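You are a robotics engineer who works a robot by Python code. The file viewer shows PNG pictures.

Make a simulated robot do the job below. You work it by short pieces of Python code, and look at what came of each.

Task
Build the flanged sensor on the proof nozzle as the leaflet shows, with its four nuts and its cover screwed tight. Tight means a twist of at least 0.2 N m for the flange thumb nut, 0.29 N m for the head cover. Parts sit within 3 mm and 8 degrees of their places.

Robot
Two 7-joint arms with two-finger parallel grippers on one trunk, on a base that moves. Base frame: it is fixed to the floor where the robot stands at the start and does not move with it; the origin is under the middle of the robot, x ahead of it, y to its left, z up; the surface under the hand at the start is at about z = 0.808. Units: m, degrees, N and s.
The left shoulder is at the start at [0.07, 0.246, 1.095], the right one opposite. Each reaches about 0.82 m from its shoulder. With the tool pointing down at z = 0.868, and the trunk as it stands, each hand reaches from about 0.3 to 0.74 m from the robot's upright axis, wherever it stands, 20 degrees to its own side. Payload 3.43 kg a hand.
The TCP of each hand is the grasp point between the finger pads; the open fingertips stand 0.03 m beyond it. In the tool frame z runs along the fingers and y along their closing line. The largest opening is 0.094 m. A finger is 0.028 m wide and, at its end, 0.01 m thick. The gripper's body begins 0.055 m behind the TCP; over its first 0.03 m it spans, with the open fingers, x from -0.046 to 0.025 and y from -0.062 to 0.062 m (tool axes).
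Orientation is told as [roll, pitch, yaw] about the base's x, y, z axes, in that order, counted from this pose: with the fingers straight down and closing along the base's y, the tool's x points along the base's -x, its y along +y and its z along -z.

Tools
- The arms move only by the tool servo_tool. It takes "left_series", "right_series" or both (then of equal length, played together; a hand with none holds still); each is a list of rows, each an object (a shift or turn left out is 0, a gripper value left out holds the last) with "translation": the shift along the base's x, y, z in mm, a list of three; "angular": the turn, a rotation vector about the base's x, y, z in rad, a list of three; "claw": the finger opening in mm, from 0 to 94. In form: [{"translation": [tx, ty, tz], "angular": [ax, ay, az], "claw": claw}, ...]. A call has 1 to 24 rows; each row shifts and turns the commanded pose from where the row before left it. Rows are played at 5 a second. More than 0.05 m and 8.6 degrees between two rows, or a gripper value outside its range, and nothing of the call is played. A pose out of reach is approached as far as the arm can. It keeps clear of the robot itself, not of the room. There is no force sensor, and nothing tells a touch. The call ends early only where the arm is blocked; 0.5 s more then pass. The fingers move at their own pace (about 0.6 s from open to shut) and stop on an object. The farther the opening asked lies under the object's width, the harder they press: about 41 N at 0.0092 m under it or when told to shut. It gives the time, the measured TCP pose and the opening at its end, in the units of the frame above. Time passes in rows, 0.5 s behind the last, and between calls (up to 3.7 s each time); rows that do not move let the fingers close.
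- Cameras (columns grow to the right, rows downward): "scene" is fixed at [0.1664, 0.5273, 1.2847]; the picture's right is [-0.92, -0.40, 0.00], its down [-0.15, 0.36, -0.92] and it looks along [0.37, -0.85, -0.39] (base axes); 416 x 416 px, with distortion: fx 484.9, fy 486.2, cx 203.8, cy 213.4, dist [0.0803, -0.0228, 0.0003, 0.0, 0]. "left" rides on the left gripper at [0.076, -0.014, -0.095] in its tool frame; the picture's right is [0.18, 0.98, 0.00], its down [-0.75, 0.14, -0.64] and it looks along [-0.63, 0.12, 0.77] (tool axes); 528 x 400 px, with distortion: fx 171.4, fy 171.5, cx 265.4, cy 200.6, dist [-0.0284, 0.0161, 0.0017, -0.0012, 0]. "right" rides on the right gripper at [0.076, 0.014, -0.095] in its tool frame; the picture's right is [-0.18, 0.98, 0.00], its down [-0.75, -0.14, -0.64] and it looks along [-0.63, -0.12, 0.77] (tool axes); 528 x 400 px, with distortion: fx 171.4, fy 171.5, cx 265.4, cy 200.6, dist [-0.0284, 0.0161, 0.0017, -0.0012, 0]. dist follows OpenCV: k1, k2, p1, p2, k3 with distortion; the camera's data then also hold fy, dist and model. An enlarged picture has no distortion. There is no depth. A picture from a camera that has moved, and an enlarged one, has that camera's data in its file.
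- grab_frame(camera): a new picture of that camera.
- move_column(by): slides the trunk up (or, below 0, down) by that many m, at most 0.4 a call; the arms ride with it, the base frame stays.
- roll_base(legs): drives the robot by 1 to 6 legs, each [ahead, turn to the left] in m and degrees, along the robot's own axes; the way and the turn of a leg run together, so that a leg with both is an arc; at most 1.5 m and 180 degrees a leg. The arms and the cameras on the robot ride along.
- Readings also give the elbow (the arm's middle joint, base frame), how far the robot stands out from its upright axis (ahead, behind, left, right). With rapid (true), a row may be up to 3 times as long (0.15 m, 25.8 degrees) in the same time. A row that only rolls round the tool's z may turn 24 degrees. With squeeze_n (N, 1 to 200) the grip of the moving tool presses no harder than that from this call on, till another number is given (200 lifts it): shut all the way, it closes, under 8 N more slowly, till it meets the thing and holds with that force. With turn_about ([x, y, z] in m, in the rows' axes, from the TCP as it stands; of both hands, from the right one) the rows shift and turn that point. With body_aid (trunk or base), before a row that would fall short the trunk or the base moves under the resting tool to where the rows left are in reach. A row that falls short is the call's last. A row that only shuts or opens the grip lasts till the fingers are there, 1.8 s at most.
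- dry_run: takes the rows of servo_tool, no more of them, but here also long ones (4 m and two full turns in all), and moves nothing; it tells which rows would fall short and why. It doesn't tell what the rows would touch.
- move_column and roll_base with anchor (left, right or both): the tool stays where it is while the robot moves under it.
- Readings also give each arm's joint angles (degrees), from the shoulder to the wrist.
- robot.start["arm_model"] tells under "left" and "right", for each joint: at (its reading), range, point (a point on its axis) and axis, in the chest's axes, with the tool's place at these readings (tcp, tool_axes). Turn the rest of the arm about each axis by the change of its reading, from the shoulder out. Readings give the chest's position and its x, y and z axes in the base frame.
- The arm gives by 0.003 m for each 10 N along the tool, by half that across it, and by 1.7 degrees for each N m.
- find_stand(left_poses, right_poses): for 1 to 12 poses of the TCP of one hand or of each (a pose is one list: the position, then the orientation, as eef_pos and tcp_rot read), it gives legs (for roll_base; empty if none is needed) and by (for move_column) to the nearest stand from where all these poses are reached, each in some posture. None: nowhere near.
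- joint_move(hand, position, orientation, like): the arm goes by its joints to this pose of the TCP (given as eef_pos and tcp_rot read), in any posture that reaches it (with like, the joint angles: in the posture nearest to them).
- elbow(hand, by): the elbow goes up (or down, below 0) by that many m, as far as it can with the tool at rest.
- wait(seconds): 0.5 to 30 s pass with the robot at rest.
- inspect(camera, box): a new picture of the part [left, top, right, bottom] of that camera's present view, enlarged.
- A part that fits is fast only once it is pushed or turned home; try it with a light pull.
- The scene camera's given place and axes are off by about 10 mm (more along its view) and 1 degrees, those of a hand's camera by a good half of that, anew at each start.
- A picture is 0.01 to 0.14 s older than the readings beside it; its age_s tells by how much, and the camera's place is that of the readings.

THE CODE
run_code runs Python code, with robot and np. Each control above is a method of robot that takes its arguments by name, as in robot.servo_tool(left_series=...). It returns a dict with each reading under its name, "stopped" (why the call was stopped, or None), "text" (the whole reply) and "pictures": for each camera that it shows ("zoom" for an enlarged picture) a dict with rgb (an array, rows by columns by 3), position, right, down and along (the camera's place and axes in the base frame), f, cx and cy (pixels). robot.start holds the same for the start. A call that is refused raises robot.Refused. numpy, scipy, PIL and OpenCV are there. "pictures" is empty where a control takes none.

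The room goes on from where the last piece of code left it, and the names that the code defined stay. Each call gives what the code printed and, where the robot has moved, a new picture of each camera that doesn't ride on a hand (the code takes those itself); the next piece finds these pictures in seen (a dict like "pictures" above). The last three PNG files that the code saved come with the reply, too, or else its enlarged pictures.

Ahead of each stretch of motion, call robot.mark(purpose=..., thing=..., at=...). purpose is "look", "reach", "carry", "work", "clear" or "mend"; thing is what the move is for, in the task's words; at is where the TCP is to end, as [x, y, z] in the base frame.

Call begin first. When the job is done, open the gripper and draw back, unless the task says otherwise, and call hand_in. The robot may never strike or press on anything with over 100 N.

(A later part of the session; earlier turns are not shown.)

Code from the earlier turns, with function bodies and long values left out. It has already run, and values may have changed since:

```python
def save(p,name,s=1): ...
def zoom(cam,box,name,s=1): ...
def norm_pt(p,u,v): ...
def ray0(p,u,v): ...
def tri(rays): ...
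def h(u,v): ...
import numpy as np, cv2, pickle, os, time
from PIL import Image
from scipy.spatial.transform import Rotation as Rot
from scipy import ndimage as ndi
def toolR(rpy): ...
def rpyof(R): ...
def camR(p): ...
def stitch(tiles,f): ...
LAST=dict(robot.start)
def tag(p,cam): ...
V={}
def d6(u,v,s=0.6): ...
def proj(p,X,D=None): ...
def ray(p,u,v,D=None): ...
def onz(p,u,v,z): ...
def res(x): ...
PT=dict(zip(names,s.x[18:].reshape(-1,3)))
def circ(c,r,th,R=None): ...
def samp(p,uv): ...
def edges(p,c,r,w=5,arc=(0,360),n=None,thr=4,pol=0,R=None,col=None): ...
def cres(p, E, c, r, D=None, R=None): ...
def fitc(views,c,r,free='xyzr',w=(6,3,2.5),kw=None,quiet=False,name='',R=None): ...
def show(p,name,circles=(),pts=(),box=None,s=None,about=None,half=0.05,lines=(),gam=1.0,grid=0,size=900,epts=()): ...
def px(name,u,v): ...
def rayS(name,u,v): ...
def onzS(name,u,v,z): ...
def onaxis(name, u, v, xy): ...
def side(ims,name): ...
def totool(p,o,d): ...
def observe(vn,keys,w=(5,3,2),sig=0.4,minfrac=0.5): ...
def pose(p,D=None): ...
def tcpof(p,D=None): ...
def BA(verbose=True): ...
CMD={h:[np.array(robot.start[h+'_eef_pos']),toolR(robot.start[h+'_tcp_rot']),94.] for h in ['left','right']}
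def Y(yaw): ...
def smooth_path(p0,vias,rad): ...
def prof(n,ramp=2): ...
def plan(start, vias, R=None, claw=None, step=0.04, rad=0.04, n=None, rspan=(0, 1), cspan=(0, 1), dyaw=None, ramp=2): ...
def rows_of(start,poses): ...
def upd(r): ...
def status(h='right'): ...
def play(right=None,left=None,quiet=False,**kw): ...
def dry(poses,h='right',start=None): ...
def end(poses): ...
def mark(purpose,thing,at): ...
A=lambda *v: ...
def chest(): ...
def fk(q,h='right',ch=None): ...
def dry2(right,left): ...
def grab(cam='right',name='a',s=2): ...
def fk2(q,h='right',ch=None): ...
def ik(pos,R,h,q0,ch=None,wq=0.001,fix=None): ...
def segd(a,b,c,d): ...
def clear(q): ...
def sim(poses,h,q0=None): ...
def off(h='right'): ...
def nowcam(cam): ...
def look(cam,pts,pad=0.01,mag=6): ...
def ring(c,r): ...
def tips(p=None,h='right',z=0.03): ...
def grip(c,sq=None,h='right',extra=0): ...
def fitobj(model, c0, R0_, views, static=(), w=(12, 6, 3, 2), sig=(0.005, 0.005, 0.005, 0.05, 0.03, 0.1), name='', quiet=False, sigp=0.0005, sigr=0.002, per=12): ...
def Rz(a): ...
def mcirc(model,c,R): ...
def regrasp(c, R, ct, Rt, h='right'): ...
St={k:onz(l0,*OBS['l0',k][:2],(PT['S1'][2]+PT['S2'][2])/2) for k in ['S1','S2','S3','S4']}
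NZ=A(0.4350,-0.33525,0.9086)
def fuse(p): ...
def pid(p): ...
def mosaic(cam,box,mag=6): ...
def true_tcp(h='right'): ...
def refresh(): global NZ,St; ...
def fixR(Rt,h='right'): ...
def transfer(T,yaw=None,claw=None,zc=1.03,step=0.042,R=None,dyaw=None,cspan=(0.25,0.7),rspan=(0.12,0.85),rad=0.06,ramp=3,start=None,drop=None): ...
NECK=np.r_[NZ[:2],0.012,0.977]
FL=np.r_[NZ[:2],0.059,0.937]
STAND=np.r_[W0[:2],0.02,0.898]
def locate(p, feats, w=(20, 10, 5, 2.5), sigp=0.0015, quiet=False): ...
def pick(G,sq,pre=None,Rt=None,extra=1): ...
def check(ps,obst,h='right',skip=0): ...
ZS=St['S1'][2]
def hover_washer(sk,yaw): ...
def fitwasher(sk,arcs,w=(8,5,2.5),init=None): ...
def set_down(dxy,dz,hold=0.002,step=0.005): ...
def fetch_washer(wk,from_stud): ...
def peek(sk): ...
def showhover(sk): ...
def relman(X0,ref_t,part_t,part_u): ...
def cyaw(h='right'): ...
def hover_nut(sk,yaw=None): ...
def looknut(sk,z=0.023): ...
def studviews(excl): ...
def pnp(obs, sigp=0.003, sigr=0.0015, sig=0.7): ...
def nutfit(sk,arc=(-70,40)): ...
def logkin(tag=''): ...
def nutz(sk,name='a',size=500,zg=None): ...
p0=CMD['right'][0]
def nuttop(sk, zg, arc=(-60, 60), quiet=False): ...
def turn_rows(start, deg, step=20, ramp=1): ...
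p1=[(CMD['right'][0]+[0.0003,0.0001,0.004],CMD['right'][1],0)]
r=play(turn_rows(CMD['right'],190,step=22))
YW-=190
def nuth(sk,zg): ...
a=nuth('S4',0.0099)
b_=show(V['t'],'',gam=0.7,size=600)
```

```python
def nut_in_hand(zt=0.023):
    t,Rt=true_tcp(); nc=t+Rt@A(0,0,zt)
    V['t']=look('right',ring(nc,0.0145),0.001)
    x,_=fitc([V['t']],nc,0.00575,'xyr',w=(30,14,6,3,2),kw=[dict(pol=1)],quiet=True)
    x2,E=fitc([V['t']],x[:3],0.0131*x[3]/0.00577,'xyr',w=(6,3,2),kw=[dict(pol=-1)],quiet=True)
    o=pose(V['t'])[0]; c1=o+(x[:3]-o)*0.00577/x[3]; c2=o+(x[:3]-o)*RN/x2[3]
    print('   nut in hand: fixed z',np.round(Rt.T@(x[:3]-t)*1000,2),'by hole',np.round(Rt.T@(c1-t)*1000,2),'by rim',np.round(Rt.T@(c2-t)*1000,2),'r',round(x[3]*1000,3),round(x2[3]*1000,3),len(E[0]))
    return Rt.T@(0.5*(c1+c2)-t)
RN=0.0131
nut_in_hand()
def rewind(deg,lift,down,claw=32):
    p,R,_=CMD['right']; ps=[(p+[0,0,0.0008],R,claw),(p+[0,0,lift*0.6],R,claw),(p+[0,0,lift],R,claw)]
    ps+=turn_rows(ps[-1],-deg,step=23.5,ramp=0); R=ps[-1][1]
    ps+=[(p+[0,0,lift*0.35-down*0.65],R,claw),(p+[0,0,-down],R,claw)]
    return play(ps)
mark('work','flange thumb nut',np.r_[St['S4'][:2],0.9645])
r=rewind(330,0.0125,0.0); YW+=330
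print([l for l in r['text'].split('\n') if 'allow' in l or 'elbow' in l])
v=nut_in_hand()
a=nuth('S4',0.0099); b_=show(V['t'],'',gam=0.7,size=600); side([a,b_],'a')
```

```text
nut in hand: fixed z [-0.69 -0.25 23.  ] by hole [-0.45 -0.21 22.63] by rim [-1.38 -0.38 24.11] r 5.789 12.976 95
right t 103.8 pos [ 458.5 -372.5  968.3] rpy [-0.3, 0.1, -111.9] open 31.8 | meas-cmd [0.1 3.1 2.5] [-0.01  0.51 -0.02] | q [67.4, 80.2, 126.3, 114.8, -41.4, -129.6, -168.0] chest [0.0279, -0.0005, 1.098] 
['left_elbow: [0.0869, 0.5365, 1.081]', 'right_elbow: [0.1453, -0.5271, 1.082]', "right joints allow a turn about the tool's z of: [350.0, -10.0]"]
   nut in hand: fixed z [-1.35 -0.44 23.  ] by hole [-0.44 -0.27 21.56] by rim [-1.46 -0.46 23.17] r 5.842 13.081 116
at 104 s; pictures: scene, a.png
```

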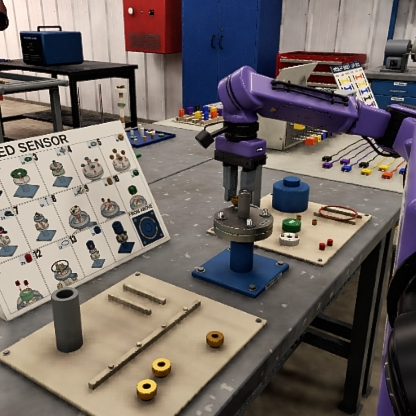

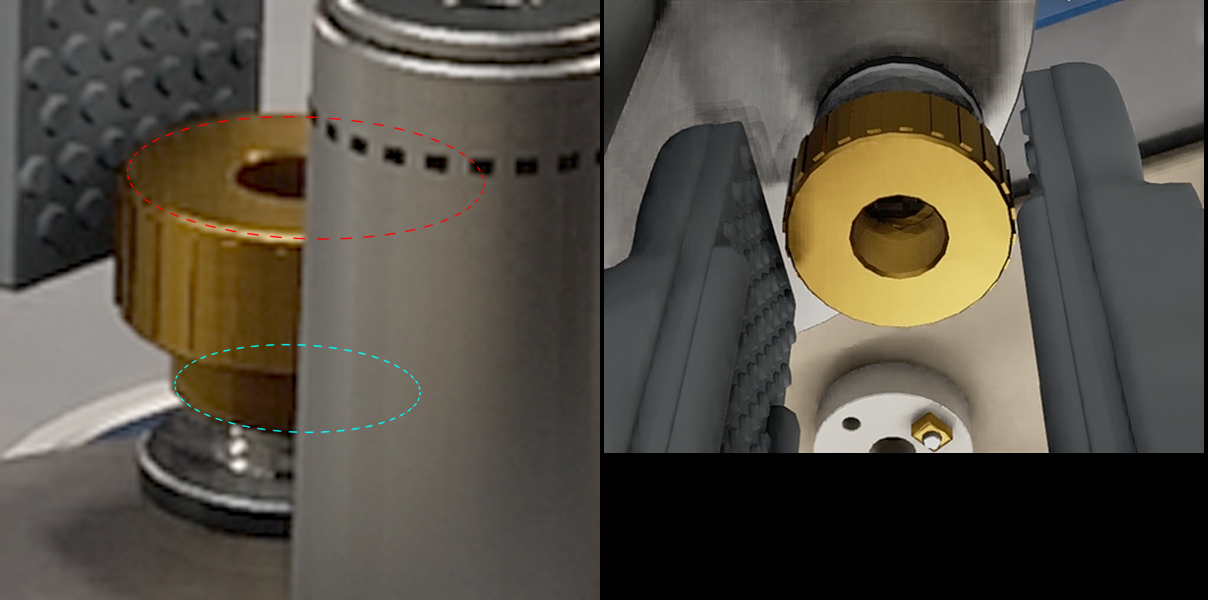

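```python
RN=0.01298
def nut_height(sk,zg):
    V['u']=look('scene',[St[sk]+[0,0,0.003]],0.018)
    arc={'S4':(-55,95),'S1':(-180,180),'S2':(-180,180),'S3':(-180,180)}[sk]
    x,E=fitc([V['u']],St[sk]+[0,0,zg],0.00577,'z',w=(5,3,2),kw=[dict(pol=1,arc=arc,n=48)],quiet=True); print('   nut top',round((x[2]-ZS)*1000,2),len(E[0])); return x[2]-ZS
def stroke(deg,sq=25):
    global YW
    p,R,_=CMD['right']; ps=[(p,R,0)]; ps+=turn_rows(ps[-1],deg,step=23.5,ramp=1); YW-=deg
    return play(ps,squeeze_n=sq)
def back(deg,lift,down):
    global YW
    r=rewind(deg,lift,down); YW+=deg; return r
zn=0.00995
for i in range(3):
    r=stroke(344); zn=nut_height('S4',zn-0.0014)
    if r['stopped']: break
    r=back(344,0.0115+(0.00995-zn),0.0014)
    if r['stopped']: break
    v=nut_in_hand()
a=nuth('S4',zn); b_=show(V['t'],'',gam=0.7,size=600); side([a,b_],'a')
```

```text
right t 108.4 pos [ 459.1 -373.6  966.7] rpy [-0.2, 0.0, -96.2] open 25.7 | meas-cmd [0.7 2.  0.9] [-0.19  0.47 -0.32] | q [100.9, 82.1, 89.9, 114.9, -43.2, -121.2, 170.9] chest [0.0278, 0.0005, 1.0992] 
   nut top 8.7 14
right t 113.1 pos [ 458.7 -374.   966.9] rpy [-0.2, 0.1, -112.0] open 31.7 | meas-cmd [0.3 1.6 2.5] [-0.05  0.42 -0.12] | q [67.2, 80.5, 126.1, 114.8, -41.9, -128.9, -168.3] chest [0.0273, 0.0003, 1.0991] 
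   nut in hand: fixed z [-0.64 -0.56 23.  ] by hole [ 0.44 -0.35 21.28] by rim [ 0.06 -0.42 21.89] r 5.857 13.106 110
right t 117.4 pos [ 458.  -374.6  965.9] rpy [-0.1, 0.1, -96.0] open 25.8 | meas-cmd [-0.4  1.   1.5] [-0.11  0.36 -0.12] | q [96.3, 82.2, 94.4, 115.1, -43.7, -121.4, 170.9] chest [0.0283, -0.0008, 1.1004] 
   nut top 7.19 15
right t 122.2 pos [ 458.4 -373.2  964.8] rpy [-0.3, -0.1, -112.1] open 31.7 | meas-cmd [-0.   2.4  1.8] [-0.2   0.59 -0.22] | q [70.3, 80.6, 122.8, 114.9, -41.9, -128.5, -168.3] chest [0.0278, 0.0, 1.0952] 
   nut in hand: fixed z [-1.16  0.01 23.  ] by hole [-0.02  0.21 21.2 ] by rim [-0.58  0.11 22.08] r 5.861 13.084 117
right t 126.4 pos [ 457.7 -373.2  964.3] rpy [0.1, -0.1, -96.3] open 26.0 | meas-cmd [-0.7  2.4  1.3] [-0.33  0.19 -0.42] | q [98.7, 82.4, 91.8, 115.4, -44.1, -120.7, 170.9] chest [0.0283, -0.0008, 1.0994] 
   nut top 5.76 15
right t 131.2 pos [ 457.9 -373.8  964.9] rpy [-0.2, -0.1, -112.1] open 31.4 | meas-cmd [-0.5  1.8  3.3] [-0.23  0.5  -0.22] | q [66.4, 80.7, 126.4, 115.2, -42.7, -128.2, -168.6] chest [0.0275, 0.001, 1.0984] 
   nut in hand: fixed z [-0.5   0.32 23.  ] by hole [ 0.75  0.54 21.02] by rim [ 0.17  0.43 21.93] r 5.87 13.101 116
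at 131 s; pictures: scene, a.png
```

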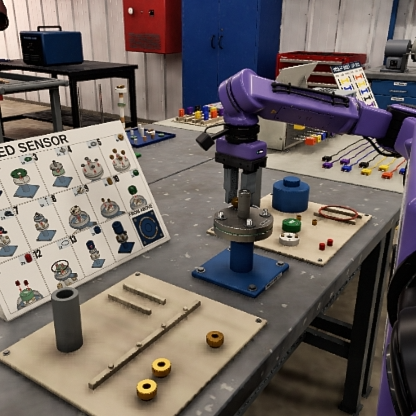

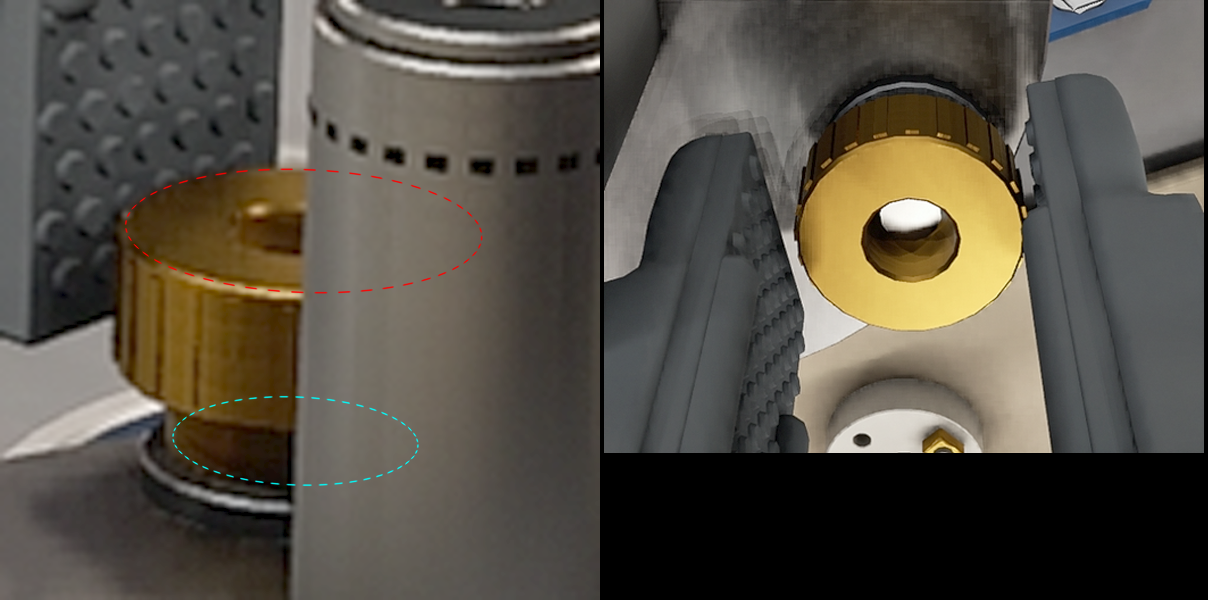

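```python
def ribs(N=24,quiet=False):
    t,Rt=true_tcp(); nc=t+Rt@A(0,0,0.022); p=V['t']=look('right',ring(nc,0.0145),0.001)
    x,_=fitc([p],nc,0.00585,'xyr',w=(20,8,3,2),kw=[dict(pol=1)],quiet=True)
    th=np.radians(np.arange(-45,45,0.25)); sc=x[3]/0.00577; prof_=0
    for dz in (0.003,0.005,0.007,0.009):
        X=x[:3]+np.stack([0.01345*sc*np.cos(th),0.01345*sc*np.sin(th),dz*sc+0*th],1)@Rt.T; I=samp(p,proj(p,X)).mean(-1); prof_=prof_+I/ndi.gaussian_filter1d(I,20)
    X=x[:3]+np.stack([0.01345*sc*np.cos(th),0.01345*sc*np.sin(th),0.0008+0*th],1)@Rt.T; I=samp(p,proj(p,X)).mean(-1); I=I/ndi.gaussian_filter1d(I,30)-1
    z=(I*np.exp(1j*N*th)).mean(); ph=np.degrees(np.angle(z))/N
    if not quiet: print('   rib phase',round(ph,2),'strength',round(abs(z),3),'nut',np.round(Rt.T@(x[:3]-t)*1000,2))
    return ph
def lag(): return round(float(np.degrees(Rot.from_matrix(true_tcp()[1]@CMD['right'][1].T).as_rotvec()[2])),2)
ribs(); print('lag',lag())
r=stroke(235); zn=nut_height('S4',0.0048); ribs(); print('lag',lag())
a=nuth('S4',zn); b_=show(V['t'],'',gam=0.7,size=600); side([a,b_],'a')
```

```text
rib phase -4.19 strength 0.374 nut [ 0.12  0.42 22.  ]
lag -0.23
right t 134.7 pos [ 457.1 -372.6  964.8] rpy [-0.1, -0.5, 12.8] open 25.9 | meas-cmd [-1.3  3.   3.2] [-0.2  -0.24 -0.32] | q [93.0, 82.7, 98.2, 115.6, -43.9, -121.6, 62.3] chest [0.0279, 0.0007, 1.096] 
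Traceback (most recent call last):
  File "code65", line 14, in <module>
    r=stroke(235); zn=nut_height('S4',0.0048); ribs(); print('lag',lag())
                      ~~~~~~~~~~^^^^^^^^^^^^^
  File "code64", line 6, in nut_height
    x,E=fitc([V['u']],St[sk]+[0,0,zg],0.00577,'z',w=(5,3,2),kw=[dict(pol=1,arc=arc,n=48)],quiet=True); print('   nut top',round((x[2]-ZS)*1000,2),len(E[0])); return x[2]-ZS
        ~~~~^^^^^^^^^^^^^^^^^^^^^^^^^^^^^^^^^^^^^^^^^^^^^^^^^^^^^^^^^^^^^^^^^^^^^^^^^^^^^^^^^^^^^^^^^
ValueError: need at least one array to concatenate
at 135 s; pictures: scene, 322_zoom.png, 324_zoom.png
```

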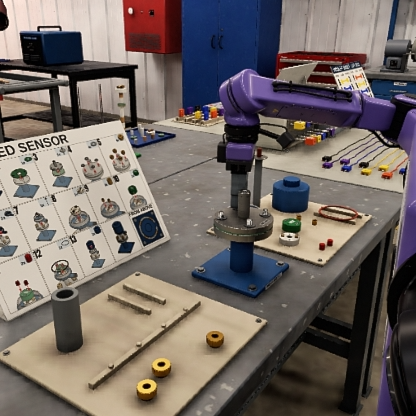

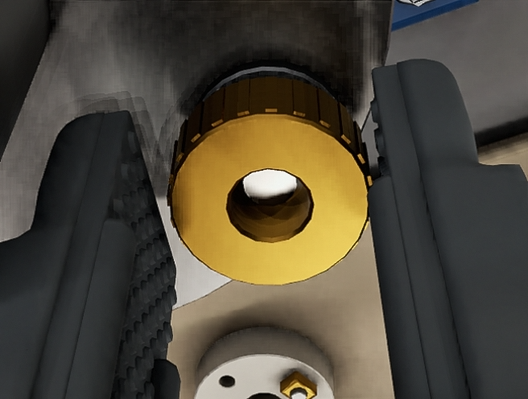

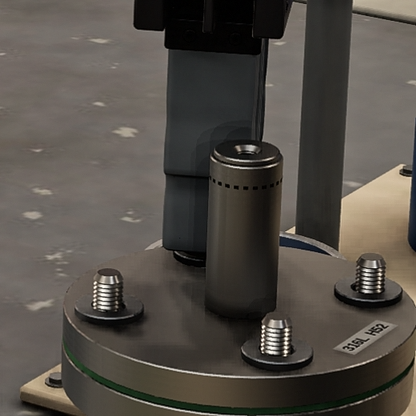

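```python
def more(deg):
    global YW
    r=play(turn_rows(CMD['right'],deg,step=20)); YW-=deg; ribs(); print('   lag',lag()); return r
ribs(); print('lag',lag())
more(73); zn=nut_height('S4',0.0045)
more(36); zn=nut_height('S4',zn)
a=nuth('S4',zn); b_=show(V['t'],'',gam=0.7,size=600); side([a,b_],'a')
```

```text
rib phase -6.0 strength 0.006 nut [-1.4  -0.05 22.01]
lag -0.34
right t 136.2 pos [ 458.9 -373.   964.4] rpy [0.0, -0.2, -60.2] open 25.8 | meas-cmd [0.5 2.6 2.8] [-0.39  0.17 -0.32] | q [99.6, 82.2, 91.2, 115.2, -43.7, -121.2, 135.0] chest [0.0287, -0.0005, 1.096] 
   rib phase 3.68 strength 0.029 nut [-0.63 -0.3  22.  ]
   lag -0.35
   nut top 5.5 20
right t 137.3 pos [ 458.4 -373.3  964.5] rpy [0.0, 0.0, -95.8] open 25.8 | meas-cmd [-0.   2.3  2.9] [-0.22  0.27  0.08] | q [98.6, 82.3, 91.9, 115.2, -43.9, -120.9, 170.4] chest [0.028, 0.0003, 1.0998] 
   rib phase -0.94 strength 0.377 nut [-0.49 -0.29 22.  ]
   lag 0.04
   nut top 5.44 11
at 137 s; pictures: scene, a.png
```

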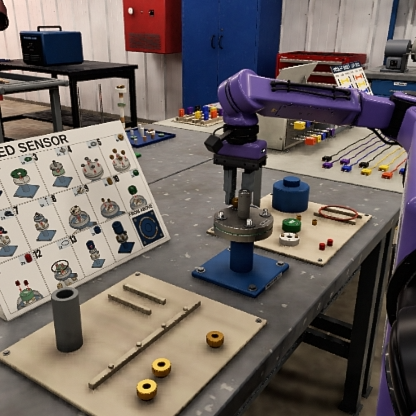

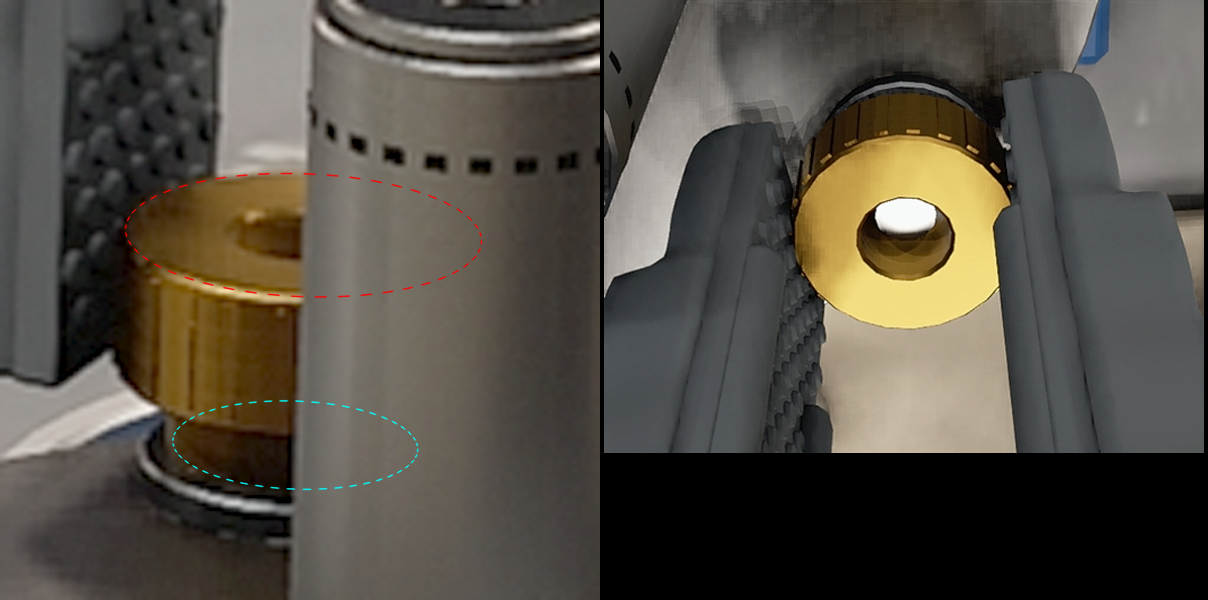

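```python
fs=sorted([f for f in os.listdir('pics') if 'zoom' in f and f.endswith('png')],key=lambda f:int(f.split('_')[0]))[-8:]; print(fs)
ims=[np.array(Image.open('pics/'+f).convert('RGB')) for f in fs]
sc=[im for im in ims if im.shape[1]==416][-2:]
o=[cv2.resize((255*(im[170:270,150:250]/255.)**0.55).astype(np.uint8),None,fx=6,fy=6,interpolation=cv2.INTER_CUBIC) for im in sc]; side(o,'a')
```

```text
['322_zoom.png', '324_zoom.png', '327_zoom.png', '330_zoom.png', '331_zoom.png', '334_zoom.png', '335_zoom.png', '336_zoom.png']
at 137 s; pictures: a.png
```

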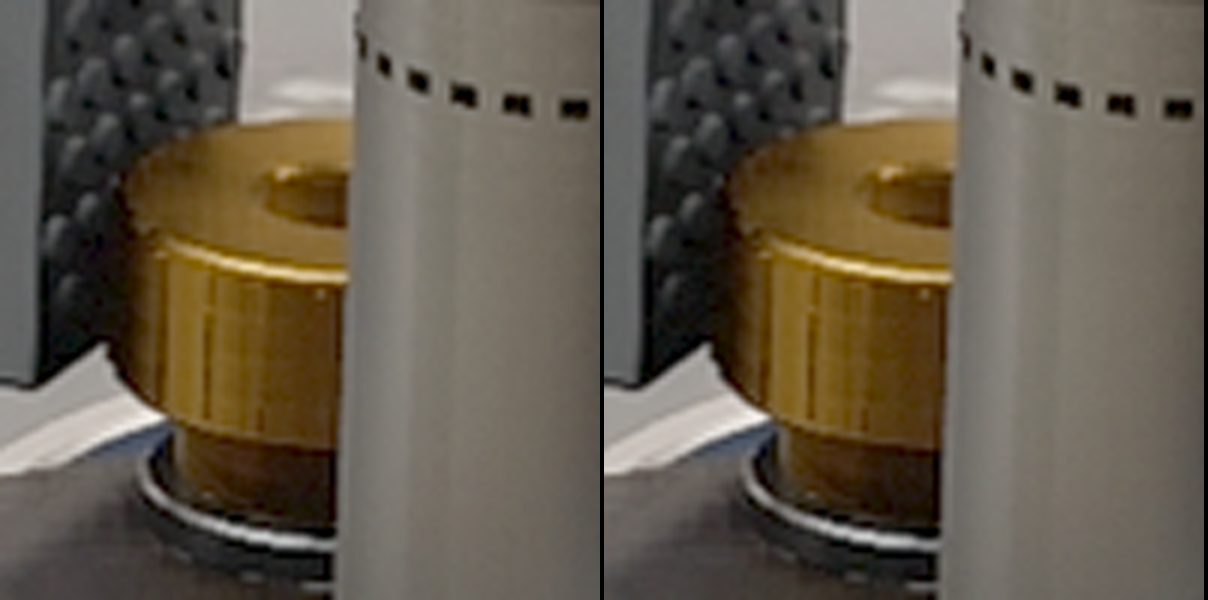

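```python
o=[]
for f in ['331_zoom.png','335_zoom.png']:
    im=np.array(Image.open('pics/'+f).convert('RGB')); o.append(cv2.resize((255*(im[170:270,150:250]/255.)**0.55).astype(np.uint8),None,fx=5,fy=5,interpolation=cv2.INTER_CUBIC))
side(o,'a')
o=[]
for f in ['327_zoom.png','330_zoom.png','334_zoom.png']:
    im=np.array(Image.open('pics/'+f).convert('RGB')); o.append(cv2.resize((255*(im[40:320,130:410]/255.)**0.55).astype(np.uint8),None,fx=1.6,fy=1.6,interpolation=cv2.INTER_CUBIC))
side(o,'b')
```

```text
at 137 s; pictures: a.png, b.png
```

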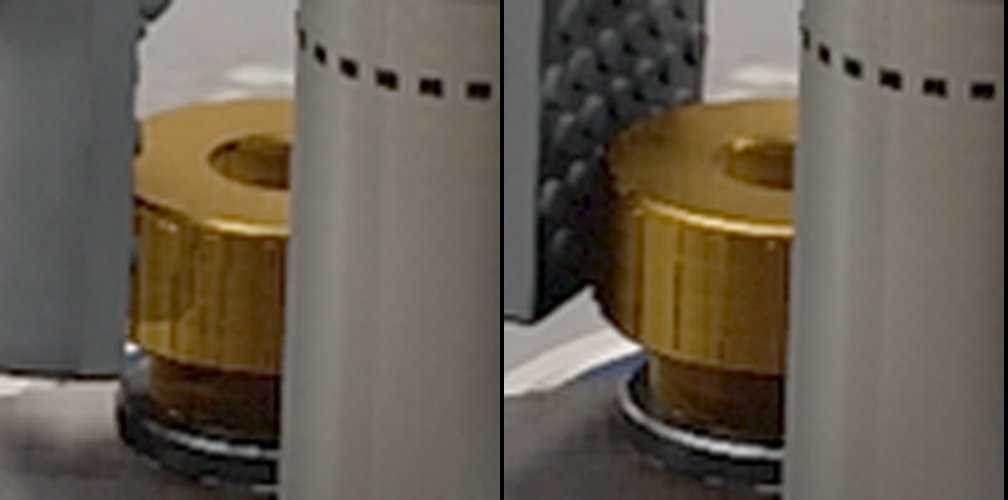

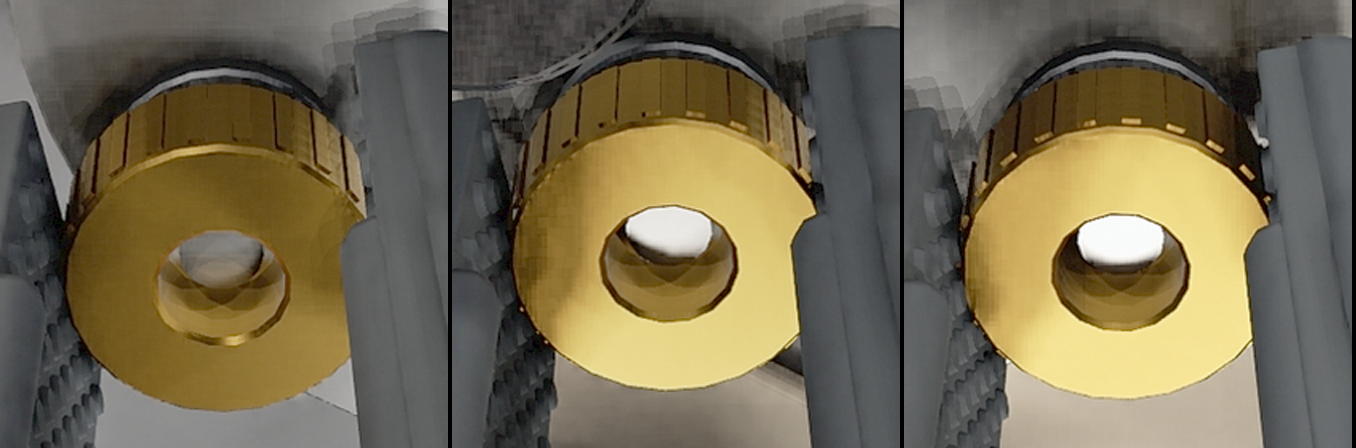

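```python
mark('work','flange thumb nut',np.r_[St['S4'][:2],0.9645])
p,R,_=CMD['right']; ps=[(p,R,31)]; ps+=turn_rows(ps[-1],-45,step=23,ramp=0); R2=ps[-1][1]
ps+=[(p,R2,0)]; ps+=turn_rows(ps[-1],45,step=12,ramp=0)
r=play(ps,squeeze_n=200); ribs(); print('lag',lag()); nut_height('S4',0.0054)
```

```text
right t 140.1 pos [ 458.9 -374.6  964.8] rpy [-0.1, 0.0, -95.5] open 25.9 | meas-cmd [0.5 1.  3.2] [-0.21  0.37  0.38] | q [101.0, 82.3, 89.4, 115.2, -43.8, -120.6, 169.9] chest [0.028, 0.0003, 1.0995] 
   rib phase 4.91 strength 0.401 nut [ 0.14 -0.27 22.  ]
lag 0.32
   nut top 5.44 16
at 140 s; pictures: scene, 340_zoom.png, 341_zoom.png
```

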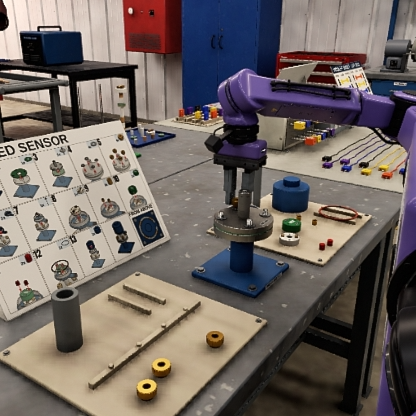

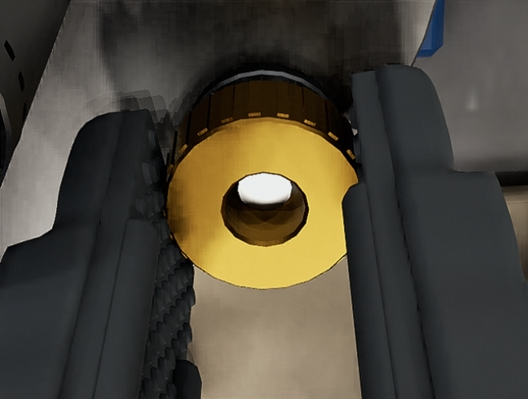

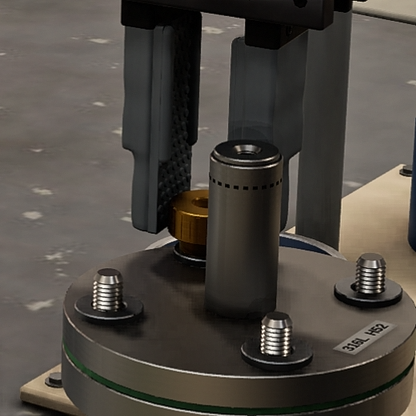

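```python
l1=lag(); q1=LAST['right_joint angles'][6]
mark('clear','flange thumb nut',CMD['right'][0]+[0,0,0.07])
grip(36); l2=lag(); print(l1,l2,'twist ~',round((l1-l2)/1.7,2),'N m',q1,LAST['right_joint angles'][6]); ribs()
save(V['t'],'a.png',0.7)
```

```text
right t 141.3 pos [ 458.9 -373.2  963.7] rpy [0.0, -0.3, -96.2] open 35.7 | meas-cmd [0.5 2.4 2.1] [-0.51  0.31 -0.32] | q [101.1, 82.2, 89.3, 115.2, -43.8, -120.7, 170.7] chest [0.0277, 0.0003, 1.0995] 
0.32 -0.29 twist ~ 0.36 N m 169.9 170.7
   rib phase 4.48 strength 0.453 nut [-0.42 -0.08 22.  ]
at 141 s; pictures: scene, a.png
```

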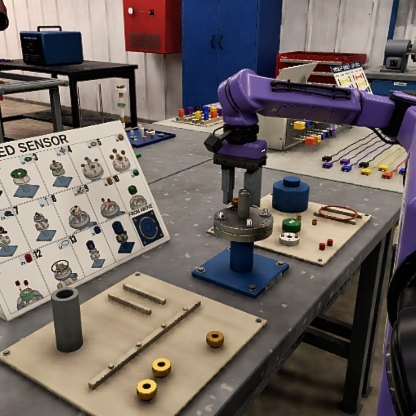

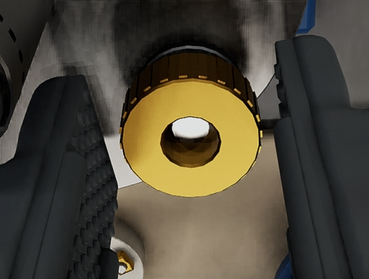

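```python
CMD['right'][0]=CMD['right'][0]+[0,0,0.0063]
def plan_fast(T,yaw,zc,claw=None,rad=(0.02,0.08),rspan=(0.2,0.92),maxdeg=21,step=0.04):
    st=CMD['right']; p0=st[0]; v=[np.r_[p0[:2],max(zc,p0[2]+0.002)],np.r_[T[:2],max(zc,T[2]+0.002)],T]
    for n in range(8,40):
        ps=plan(st,v,R=Y(yaw),claw=claw,rad=list(rad),rspan=rspan,dyaw=yaw-YW,n=n,ramp=3,cspan=(0.3,0.31))
        rw=rows_of(st,ps)
        if max(np.linalg.norm(x['translation']) for x in rw)<=step*1000 and max(np.degrees(np.linalg.norm(x['angular'])) for x in rw)<=maxdeg: break
    return ps,max(np.degrees(np.linalg.norm(x['angular'])) for x in rw)>8.5
def fetch_nut(nk,yaw,OFFG):
    global YW
    G=np.r_[PT[nk][:2],0.8452]
    ps,fast=plan_fast(G-OFFG,yaw,1.04); ck=check(ps,[NECK,STAND]); print(len(ps),fast,ck); assert min(ck)>1
    txt=robot.dry_run(right_series=rows_of(CMD['right'],ps))['text']; print(txt); assert 'every row' in txt
    mark('reach','flange thumb nut',G); r=play(ps,**(dict(rapid=True) if fast else {})); YW=yaw
    V['t']=look('right',ring(PT[nk],0.016),0.002)
    locate(V['t'],[(PT[nk],0.00577,dict(pol=1))],w=(40,20,10,5,3),sigp=0.0012)
    t,Rt=true_tcp(); print('err',np.round((t-G)*1000,2),'true-cmd',np.round((t-CMD['right'][0])*1000,2),'true-eef',np.round((t-LAST['right_eef_pos'])*1000,2))
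    cs=[(PT[nk],0.00577),(PT[nk],0.013)]; show(V['t'],'a',circles=cs,lines=tips(),gam=0.8,size=450)
    return G
G=fetch_nut('nut2',250,A(0.0,0.0018,-0.0033))
```

```text
27 True [11, 176]
Traceback (most recent call last):
  File "code71", line 21, in <module>
    G=fetch_nut('nut2',250,A(0.0,0.0018,-0.0033))
  File "code71", line 14, in fetch_nut
    txt=robot.dry_run(right_series=rows_of(CMD['right'],ps))['text']; print(txt); assert 'every row' in txt
        ~~~~~~~~~~~~~^^^^^^^^^^^^^^^^^^^^^^^^^^^^^^^^^^^^^^^
Refused: the rows must be a list of 1 to 24 entries
at 141 s; pictures: none, as the robot has not moved
```

```python
plan_fast.__defaults__=(None,(0.02,0.08),(0.17,0.95),23,0.04)
G=fetch_nut('nut2',250,A(0.0,0.0018,-0.0033))
```

```text
23 True [10, 175]
every row is in reach
right t 146.4 pos [393.5 -79.1 845.2] rpy [-0.4, -0.5, -110.6] open 35.7 | meas-cmd [-0.4  3.5 -3.3] [-0.33  0.55 -0.6 ] | q [54.3, 35.5, 113.8, 124.1, -64.0, -135.2, -120.1] chest [0.0277, 0.0004, 1.0993] 
locate c [0. 0. 0.] rpy [0. 0. 0.] sd [5. 5. 5.] [2.86 1.72 5.73] | hand err [ 1.13  0.9  -0.84] [ 0. -0.  0.]
    v0c-1:82/82(-0.0)
err [ 1.38  1.48 -0.96] true-cmd [ 1.38  3.28 -4.26] true-eef [ 1.76 -0.22 -0.96]
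at 146 s; pictures: scene, a.png
```

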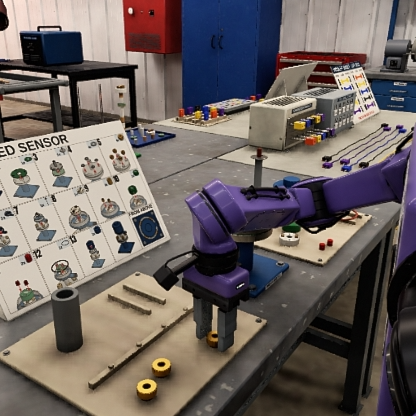

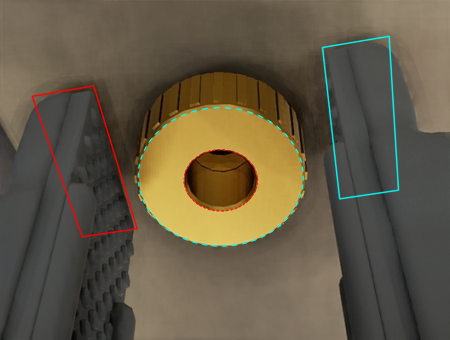

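```python
p,R,pp=fk2(LAST['right_joint angles']); print(np.round(pp,3),LAST['right_elbow'])
def armgap(q,obs=None):
    p,R,pp=fk2(q); ch=[pp[1],pp[3],pp[4],pp[5]]
    obs=obs or {'neck':(np.r_[NZ[:2],0.9],np.r_[NZ[:2],0.977]),'insert':(A(0.47,-0.64,0.85),A(0.47,-0.64,0.99))}
    return {k:round(float(min(segd(a,b,ch[i],ch[i+1]) for i in range(3))),3) for k,(a,b) in obs.items()}
print(armgap(LAST['right_joint angles']))
V['u']=look('scene',[NZ+[0,0,0.06]],0.12,mag=2); show(V['u'],'a',size=600)
```

```text
[[ 0.097 -0.176  1.093]
 [ 0.097 -0.246  1.093]
 [ 0.154 -0.296  1.051]
 [ 0.305 -0.392  0.951]
 [ 0.352 -0.293  0.969]
 [ 0.395 -0.079  1.031]
 [ 0.395 -0.079  0.976]] [0.2794, -0.3947, 0.9573]
{'neck': 0.093, 'insert': 0.298}
at 146 s; pictures: a.png
```

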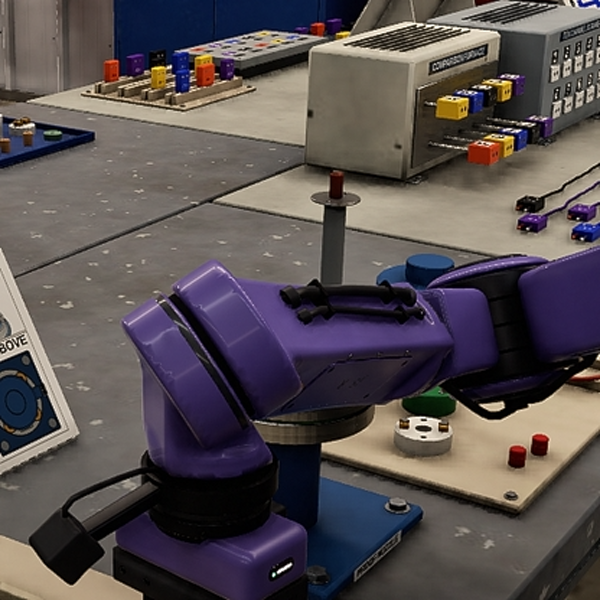

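```python
mark('reach','flange thumb nut',G)
r=robot.elbow(hand='right',by=0.2); upd(r); status(); print(LAST['right_elbow'],armgap(LAST['right_joint angles']))
def relocate_nut(nk):
    V['t']=look('right',ring(PT[nk],0.016),0.002)
    locate(V['t'],[(PT[nk],0.00577,dict(pol=1))],w=(40,20,10,5,3),sigp=0.0012,quiet=True)
    t,Rt=true_tcp(); print('err',np.round((t-G)*1000,2),'true-cmd',np.round((t-CMD['right'][0])*1000,2),'true-eef',np.round((t-LAST['right_eef_pos'])*1000,2))
relocate_nut('nut2')
V['u']=look('scene',ring(NZ+[0,0,0.03],0.05),0.02)
a=show(V['t'],'',circles=[(PT['nut2'],0.00577),(PT['nut2'],0.013)],lines=tips(),gam=0.8,size=450); b_=show(V['u'],'',gam=0.7,size=600); side([a,b_],'a')
```

```text
right t 148.3 pos [393.7 -79.2 845.6] rpy [-0.4, -0.3, -110.7] open 35.7 | meas-cmd [-0.2  3.4 -2.9] [-0.14  0.48 -0.7 ] | q [107.3, 34.8, 64.3, 124.2, -64.1, -82.2, -139.8] chest [0.0276, -0.0001, 1.0982] 
[0.3154, -0.3942, 1.1563] {'neck': 0.151, 'insert': 0.322}
err [2.16 2.15 1.91] true-cmd [ 2.16  3.95 -1.39] true-eef [2.34 0.54 1.51]
at 148 s; pictures: scene, a.png
```

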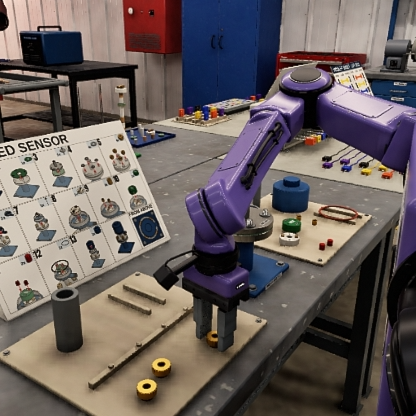

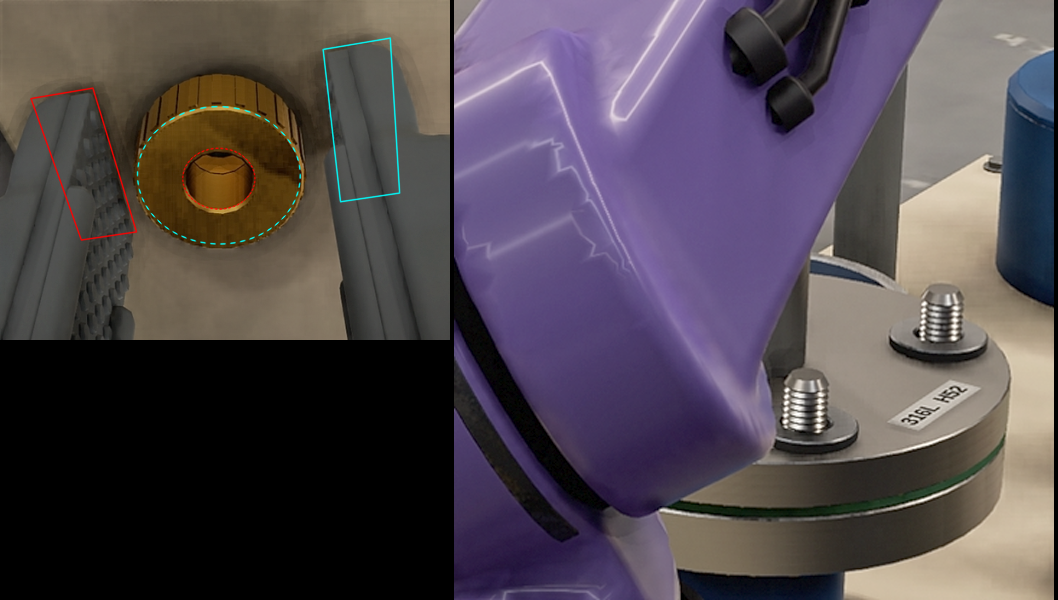

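```python
Tp=CMD['right'][0]+[-0.0012,-0.0016,0.0007]; TR=fixR(Y(250))
r=play([(Tp,TR,36),(Tp,TR,0)],squeeze_n=25); assert 0.025<LAST['right_opening']<0.028
OFF=A(0.0012,0.0030,-0.0035)
def hover_nut(sk):
    T=np.r_[St[sk][:2],ZS+0.005+0.0167+0.023]
    ps=transfer(T-OFF,None,zc=1.04 if sk=='S1' else 1.02,rad=[0.08,0.03]); ck=check(ps,[NECK,FL,STAND]); print(len(ps),ck); assert min(ck)>2
    txt=robot.dry_run(right_series=rows_of(CMD['right'],ps))['text']; print(txt); assert 'every row' in txt
    mark('carry','flange thumb nut',np.r_[St[sk][:2],0.9425+0.023]); r=play(ps); print([l for l in r['text'].split('\n') if 'allow' in l or 'right_elbow' in l])
    t,Rt=true_tcp(); nc=t+Rt@A(0,0,0.023)
    V['t']=look('right',np.r_[ring(nc,0.016),ring(St[sk]-[0,0,0.012],0.014)],0.002,mag=6); V['u']=look('scene',[nc,St[sk]],0.02)
    a=show(V['t'],'t',gam=0.7,size=550,circles=[(St[sk],0.00368),(St[sk]*[1,1,0]+[0,0,0.9255],0.011)],about=St[sk]+[0,0,0.010],half=0.026);b_=show(V['u'],'u',gam=0.6,size=550,about=St[sk]+[0,0,0.010],half=0.026,circles=[(St[sk],0.00368),(St[sk]+[0,0,0.0217],0.013)]); side([a,b_],'a'); os.remove('t.png'); os.remove('u.png')
hover_nut('S2')
sv=studviews(['S2','S4'])
side([show(p,'',about=St[k],half=0.012,circles=[(St[k],0.00368)],size=350,gam=0.8) for k,p in sv],'b')
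```

```text
right t 149.8 pos [392.8 -82.2 845.1] rpy [-0.3, 0.3, -109.7] open 25.6 | meas-cmd [ 0.1  2.  -4.1] [ 0.24  0.66 -0.43] | q [107.2, 35.7, 64.4, 124.9, -64.7, -82.0, -140.9] chest [0.0274, 0.0001, 1.0982] 
13 [5, 14, 179]
every row is in reach
right t 153.4 pos [ 410.  -297.1  979.1] rpy [-0.1, 0.1, -109.6] open 25.6 | meas-cmd [ 0.7  2.6 -5.9] [-0.02  0.53 -0.33] | q [129.4, 79.7, 64.1, 129.0, -38.6, -116.6, -163.1] chest [0.0276, -0.0001, 1.0986] 
['right_elbow: [0.1382, -0.5274, 1.1328]', "right joints allow a turn about the tool's z of: [360.0, -10.0]"]
at 153 s; pictures: scene, a.png, b.png
```

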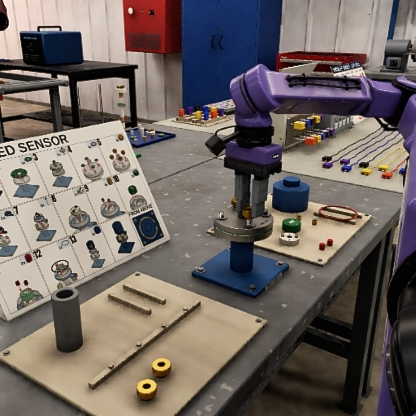

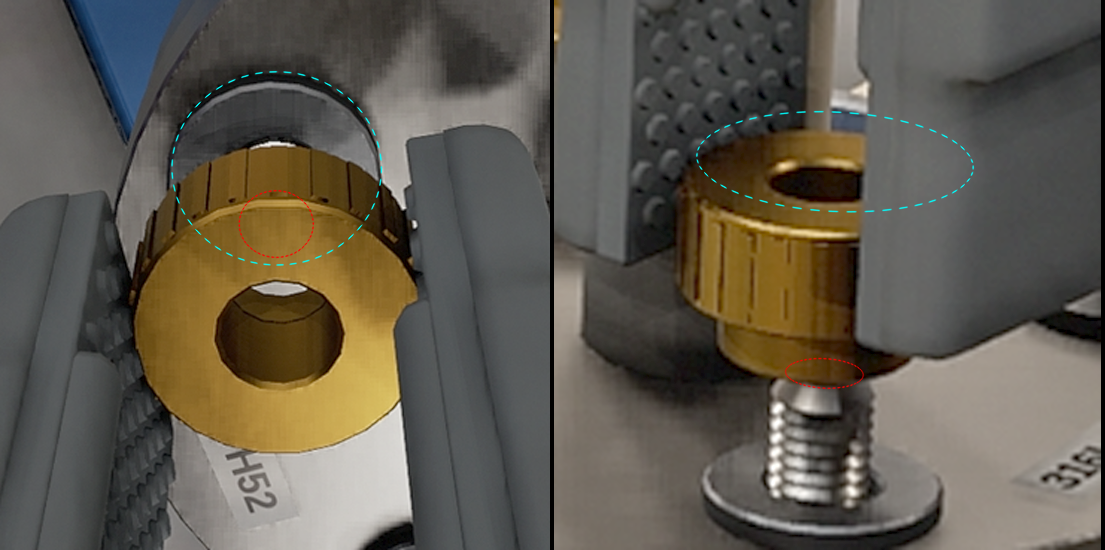

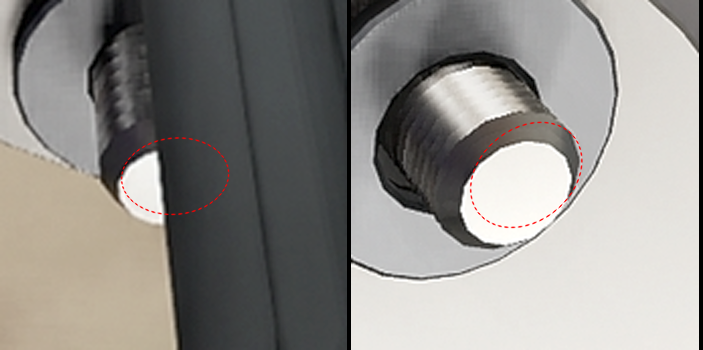

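```python
obs=[]
for (k,p),uv in zip(sv,[(175,187),(516-354,194)]):
    show(p,'',about=St[k],half=0.012,size=350); obs.append((p,St[k],px('',*uv)))
pnp(obs,sigp=0.0015,sig=1.2)
def nuttri(sk,ut,uu):
    c,e=tri([rayS('t',*ut),rayS('u',*uu)]); t,Rt=true_tcp(); print('rel',np.round((c-St[sk])*1000,2),'miss',e,'in hand',np.round(Rt.T@(c-t)*1000,2)); return c-St[sk]
d=nuttri('S2',(279.5,335),(826-554,181))
```

```text
hand err [0.86 1.45 0.77] [ 0.01 -0.02 -0.04] res [-1.  -0.4  0.7  0.2] true-cmd [ 2.39  3.83 -4.38] true-eef [1.7  1.27 1.53]
rel [ 0.67  0.32 19.61] miss [np.float64(0.0), np.float64(0.0)] in hand [-0.71 -0.3  24.2 ]
at 153 s; pictures: none, as the robot has not moved
```

```python
def nut_height(sk,zg):
    V['u']=look('scene',[St[sk]+[0,0,0.003]],0.018)
    try:
        x,E=fitc([V['u']],St[sk]+[0,0,zg],0.00577,'z',w=(5,3,2),kw=[dict(pol=1,n=48)],quiet=True); print('   nut top',round((x[2]-ZS)*1000,2),len(E[0])); return x[2]-ZS
    except Exception: print('   nut hidden'); return zg
def start_nut(sk,d,deg):
    global YW
    mark('carry','flange thumb nut',np.r_[St[sk][:2],0.9715])
    p0=CMD['right'][0]; dz=d[2]-0.0113+0.002
    p1=plan(CMD['right'],[p0+np.r_[-d[:2],-0.001]],n=2); p2=plan(end(p1),[p0+np.r_[-d[:2],-dz]],step=0.004)
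    play(p1+p2); z=nut_height(sk,0.0113)
    assert abs(z-0.0113)<0.001
    mark('work','flange thumb nut',np.r_[St[sk][:2],0.9655])
    r=play(turn_rows(CMD['right'],deg,step=23.5,ramp=2)); YW-=deg
    return nut_height(sk,0.0113-deg/360*0.0015)
zn=start_nut('S2',d,342)
side([nuth('S2',zn)],'a')
```

```text
right t 154.9 pos [ 408.5 -297.6  972. ] rpy [-0.1, 0.1, -109.7] open 25.6 | meas-cmd [-0.1  2.4 -2.7] [-0.02  0.53 -0.43] | q [128.6, 80.3, 63.7, 129.6, -40.3, -115.5, -163.6] chest [0.0279, -0.0, 1.0986] 
   nut top 11.11 15
right t 158.8 pos [ 409.1 -296.5  970.6] rpy [0.2, -0.1, -91.7] open 25.5 | meas-cmd [ 0.5  3.5 -4.1] [-0.25  0.28 -0.43] | q [167.8, 68.0, 20.3, 129.9, -41.0, -96.5, 165.8] chest [0.0291, 0.0003, 1.1005] 
   nut top 10.1 40
at 159 s; pictures: scene, a.png
```

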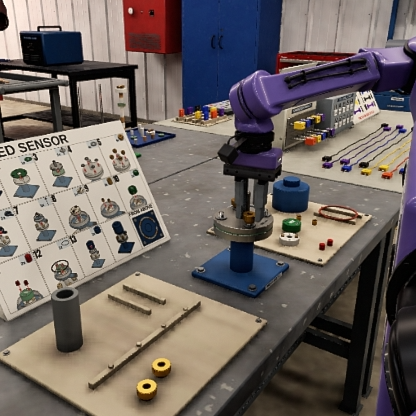

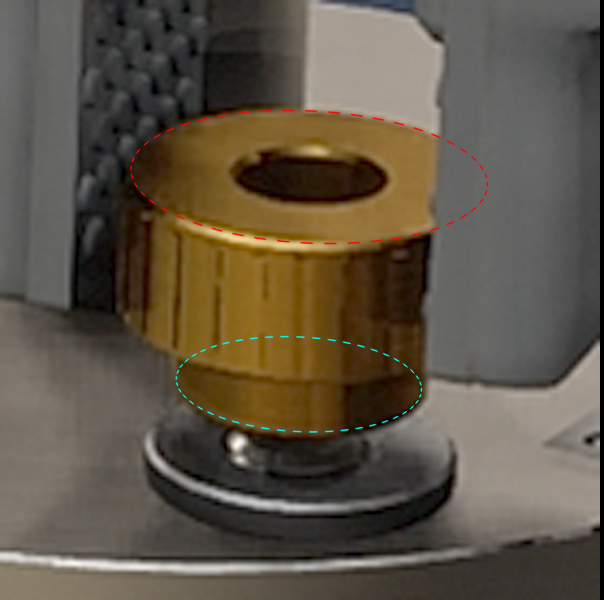

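```python
def centre_on_nut(tol=0.0011):
    v=nut_in_hand(); t,Rt=true_tcp(); e=Rt@np.r_[v[0]+0.0003,v[1]+0.00025,0]; e[2]=0
    return e if np.linalg.norm(e)>tol and np.linalg.norm(e)<0.003 else np.zeros(3)
def stroke(deg,sq=25,shift=np.zeros(3),step=23.5):
    global YW
    p,R,c=CMD['right']; p=p+shift; ps=[(p,R,0)]; ps+=turn_rows(ps[-1],deg,step=step,ramp=1); YW-=deg
    return play(ps,squeeze_n=sq)
def run_nut(sk,zn,backs,degs,down0):
    for i,(bk,dg) in enumerate(zip(backs,degs)):
        r=back(bk,0.0115+(0.00995-zn),down0 if i==0 else 0.0014)
        if r['stopped']: return zn
        e=centre_on_nut(); print('   shift',np.round(e*1000,2))
        r=stroke(dg,shift=e); z2=nut_height(sk,zn-dg/360*0.0015)
        if r['stopped'] or zn-z2<0.0007: return z2
        zn=z2
    return zn
zn=run_nut('S2',zn,[340,336,336],[336,336,336],0.0015)
side([nuth('S2',zn)],'a'); print(YW)
```

```text
right t 163.4 pos [ 408.2 -297.8  979.8] rpy [1.8, -0.1, -111.7] open 31.7 | meas-cmd [-0.4  2.2  6.6] [-0.9  -1.17 -0.43] | q [124.9, 80.7, 68.8, 130.0, -40.6, -117.3, -160.3] chest [0.0243, 0.0009, 1.0989] 
   nut in hand: fixed z [ 1.4   0.08 23.  ] by hole [9.59 1.59 9.62] by rim [9.91 1.65 9.1 ] r 6.522 14.746 15
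   shift [0. 0. 0.]
right t 168.7 pos [ 405.6 -297.4  977.3] rpy [0.0, -0.2, -86.9] open 0.3 | meas-cmd [-3.   2.6  4.1] [-0.35  0.46  0.37] | q [163.1, 71.7, 27.5, 129.3, -39.3, -103.1, 165.0] chest [0.0257, 0.0013, 1.0956] 
   nut hidden
right t 173.4 pos [ 408.8 -300.   980.2] rpy [2.1, -0.3, -111.8] open 32.1 | meas-cmd [ 0.2 -0.   8.4] [-1.19 -1.37 -0.53] | q [122.9, 80.9, 70.7, 130.3, -41.0, -117.7, -159.8] chest [0.0244, 0.0007, 1.0994] 
   nut in hand: fixed z [ 2.39  1.62 23.05] by hole [ 9.71  2.83 10.91] by rim [10.96  3.03  8.84] r 6.444 14.79 11
   shift [0. 0. 0.]
time: 175.0
left_eef_pos: [0.4395, 0.4488, 0.9297]
left_tcp_rot: [-0.3, -0.1, -0.2]
left_opening: 0.0941
left_joint angles: [155.0, 94.4, 32.3, 112.2, -50.7, -119.5, 60.5]
left_elbow: [0.0925, 0.5382, 1.0785]
right_eef_pos: [0.4057, -0.2983, 0.9784]
right_tcp_rot: [-0.2, -0.3, -111.0]
right_opening: 0.0
right_joint angles: [123.2, 80.6, 70.4, 129.7, -38.5, -118.5, -160.2]
right_elbow: [0.1392, -0.5276, 1.128]
right joints allow a turn about the tool's z of: [360.0, -10.0]
trunk travel left (down, up): [-0.675, 0.165]
robot x, y, heading: [0.0006, -0.002, 0.0]
stands out: [0.498, 0.271, 0.6, 0.597]
chest position: [0.0272, -0.0005, 1.0991]
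chest axes: [[0.9997, -0.0006, -0.0243], [0.0006, 1.0, -0.0001], [0.0243, 0.0001, 0.9997]]
stopped in row 1 (right hand): the arm was blocked; the commanded pose is now the measured one
right t 175.0 pos [ 405.7 -298.3  978.4] rpy [-0.2, -0.3, -111.0] open 0.0 | meas-cmd [-2.9  1.7  6.6] [ -0.31   0.74 -23.73] | q [123.2, 80.6, 70.4, 129.7, -38.5, -118.5, -160.2] chest [0.0272, -0.0005, 1.0991] STOP stopped in row 1 (right hand): the arm was blocked; the commanded pose is now the measured one
   nut top 5.49 8
-88
at 175 s; pictures: scene, a.png
```

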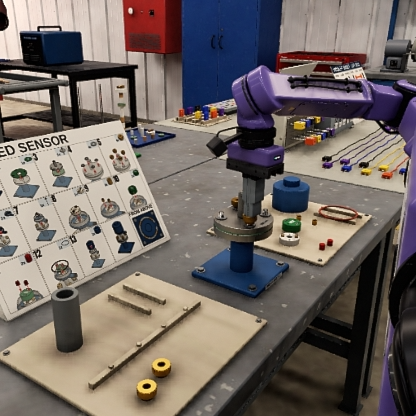

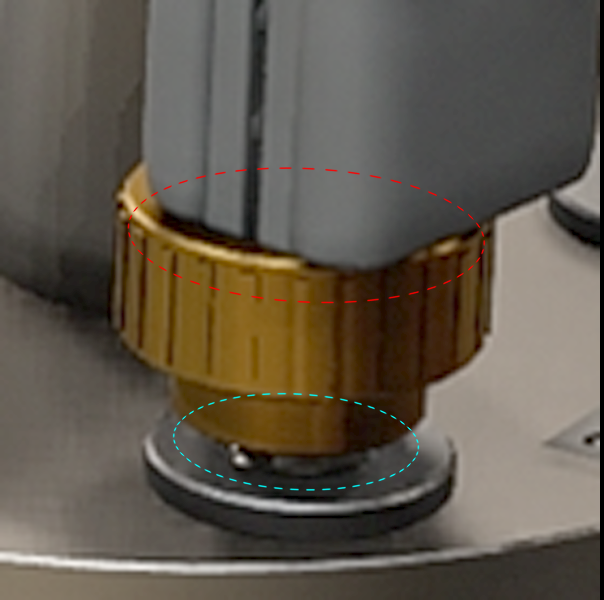

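```python
CMD['right']=[np.array(LAST['right_eef_pos']),toolR(LAST['right_tcp_rot']),0.]
mark('mend','flange thumb nut',np.r_[St['S2'][:2],0.968])
p=CMD['right'][0]+[0.002,0.0005,0.005]
r=play([(CMD['right'][0]+[0,0,0.004],CMD['right'][1],0),(p,Y(254),31),(p,Y(254),31)]); YW=254
sv=studviews(['S2','S4','S1'])
V['t']=look('right',ring(St['S2']+[0,0,0.008],0.02),0.002); V['u']=look('scene',[NZ+[0,0,0.03]],0.05)
a=show(V['t'],'t',gam=0.7,size=550,circles=[(St['S2']+[0,0,0.0085],0.00577)]);b_=show(V['u'],'u',gam=0.6,size=700,circles=[(St['S2']+[0,0,0.0085],0.013)],lines=tips()); side([a,b_],'a'); os.remove('t.png'); os.remove('u.png')
```

```text
right t 176.0 pos [ 410.  -296.9  981.3] rpy [0.4, 0.0, -106.4] open 31.1 | meas-cmd [ 2.3  0.9 -2.1] [-0.11 -0.38 -0.4 ] | q [123.1, 80.3, 71.0, 129.3, -38.7, -118.2, -165.0] chest [0.0275, 0.0001, 1.0987]
at 176 s; pictures: scene, a.png
```

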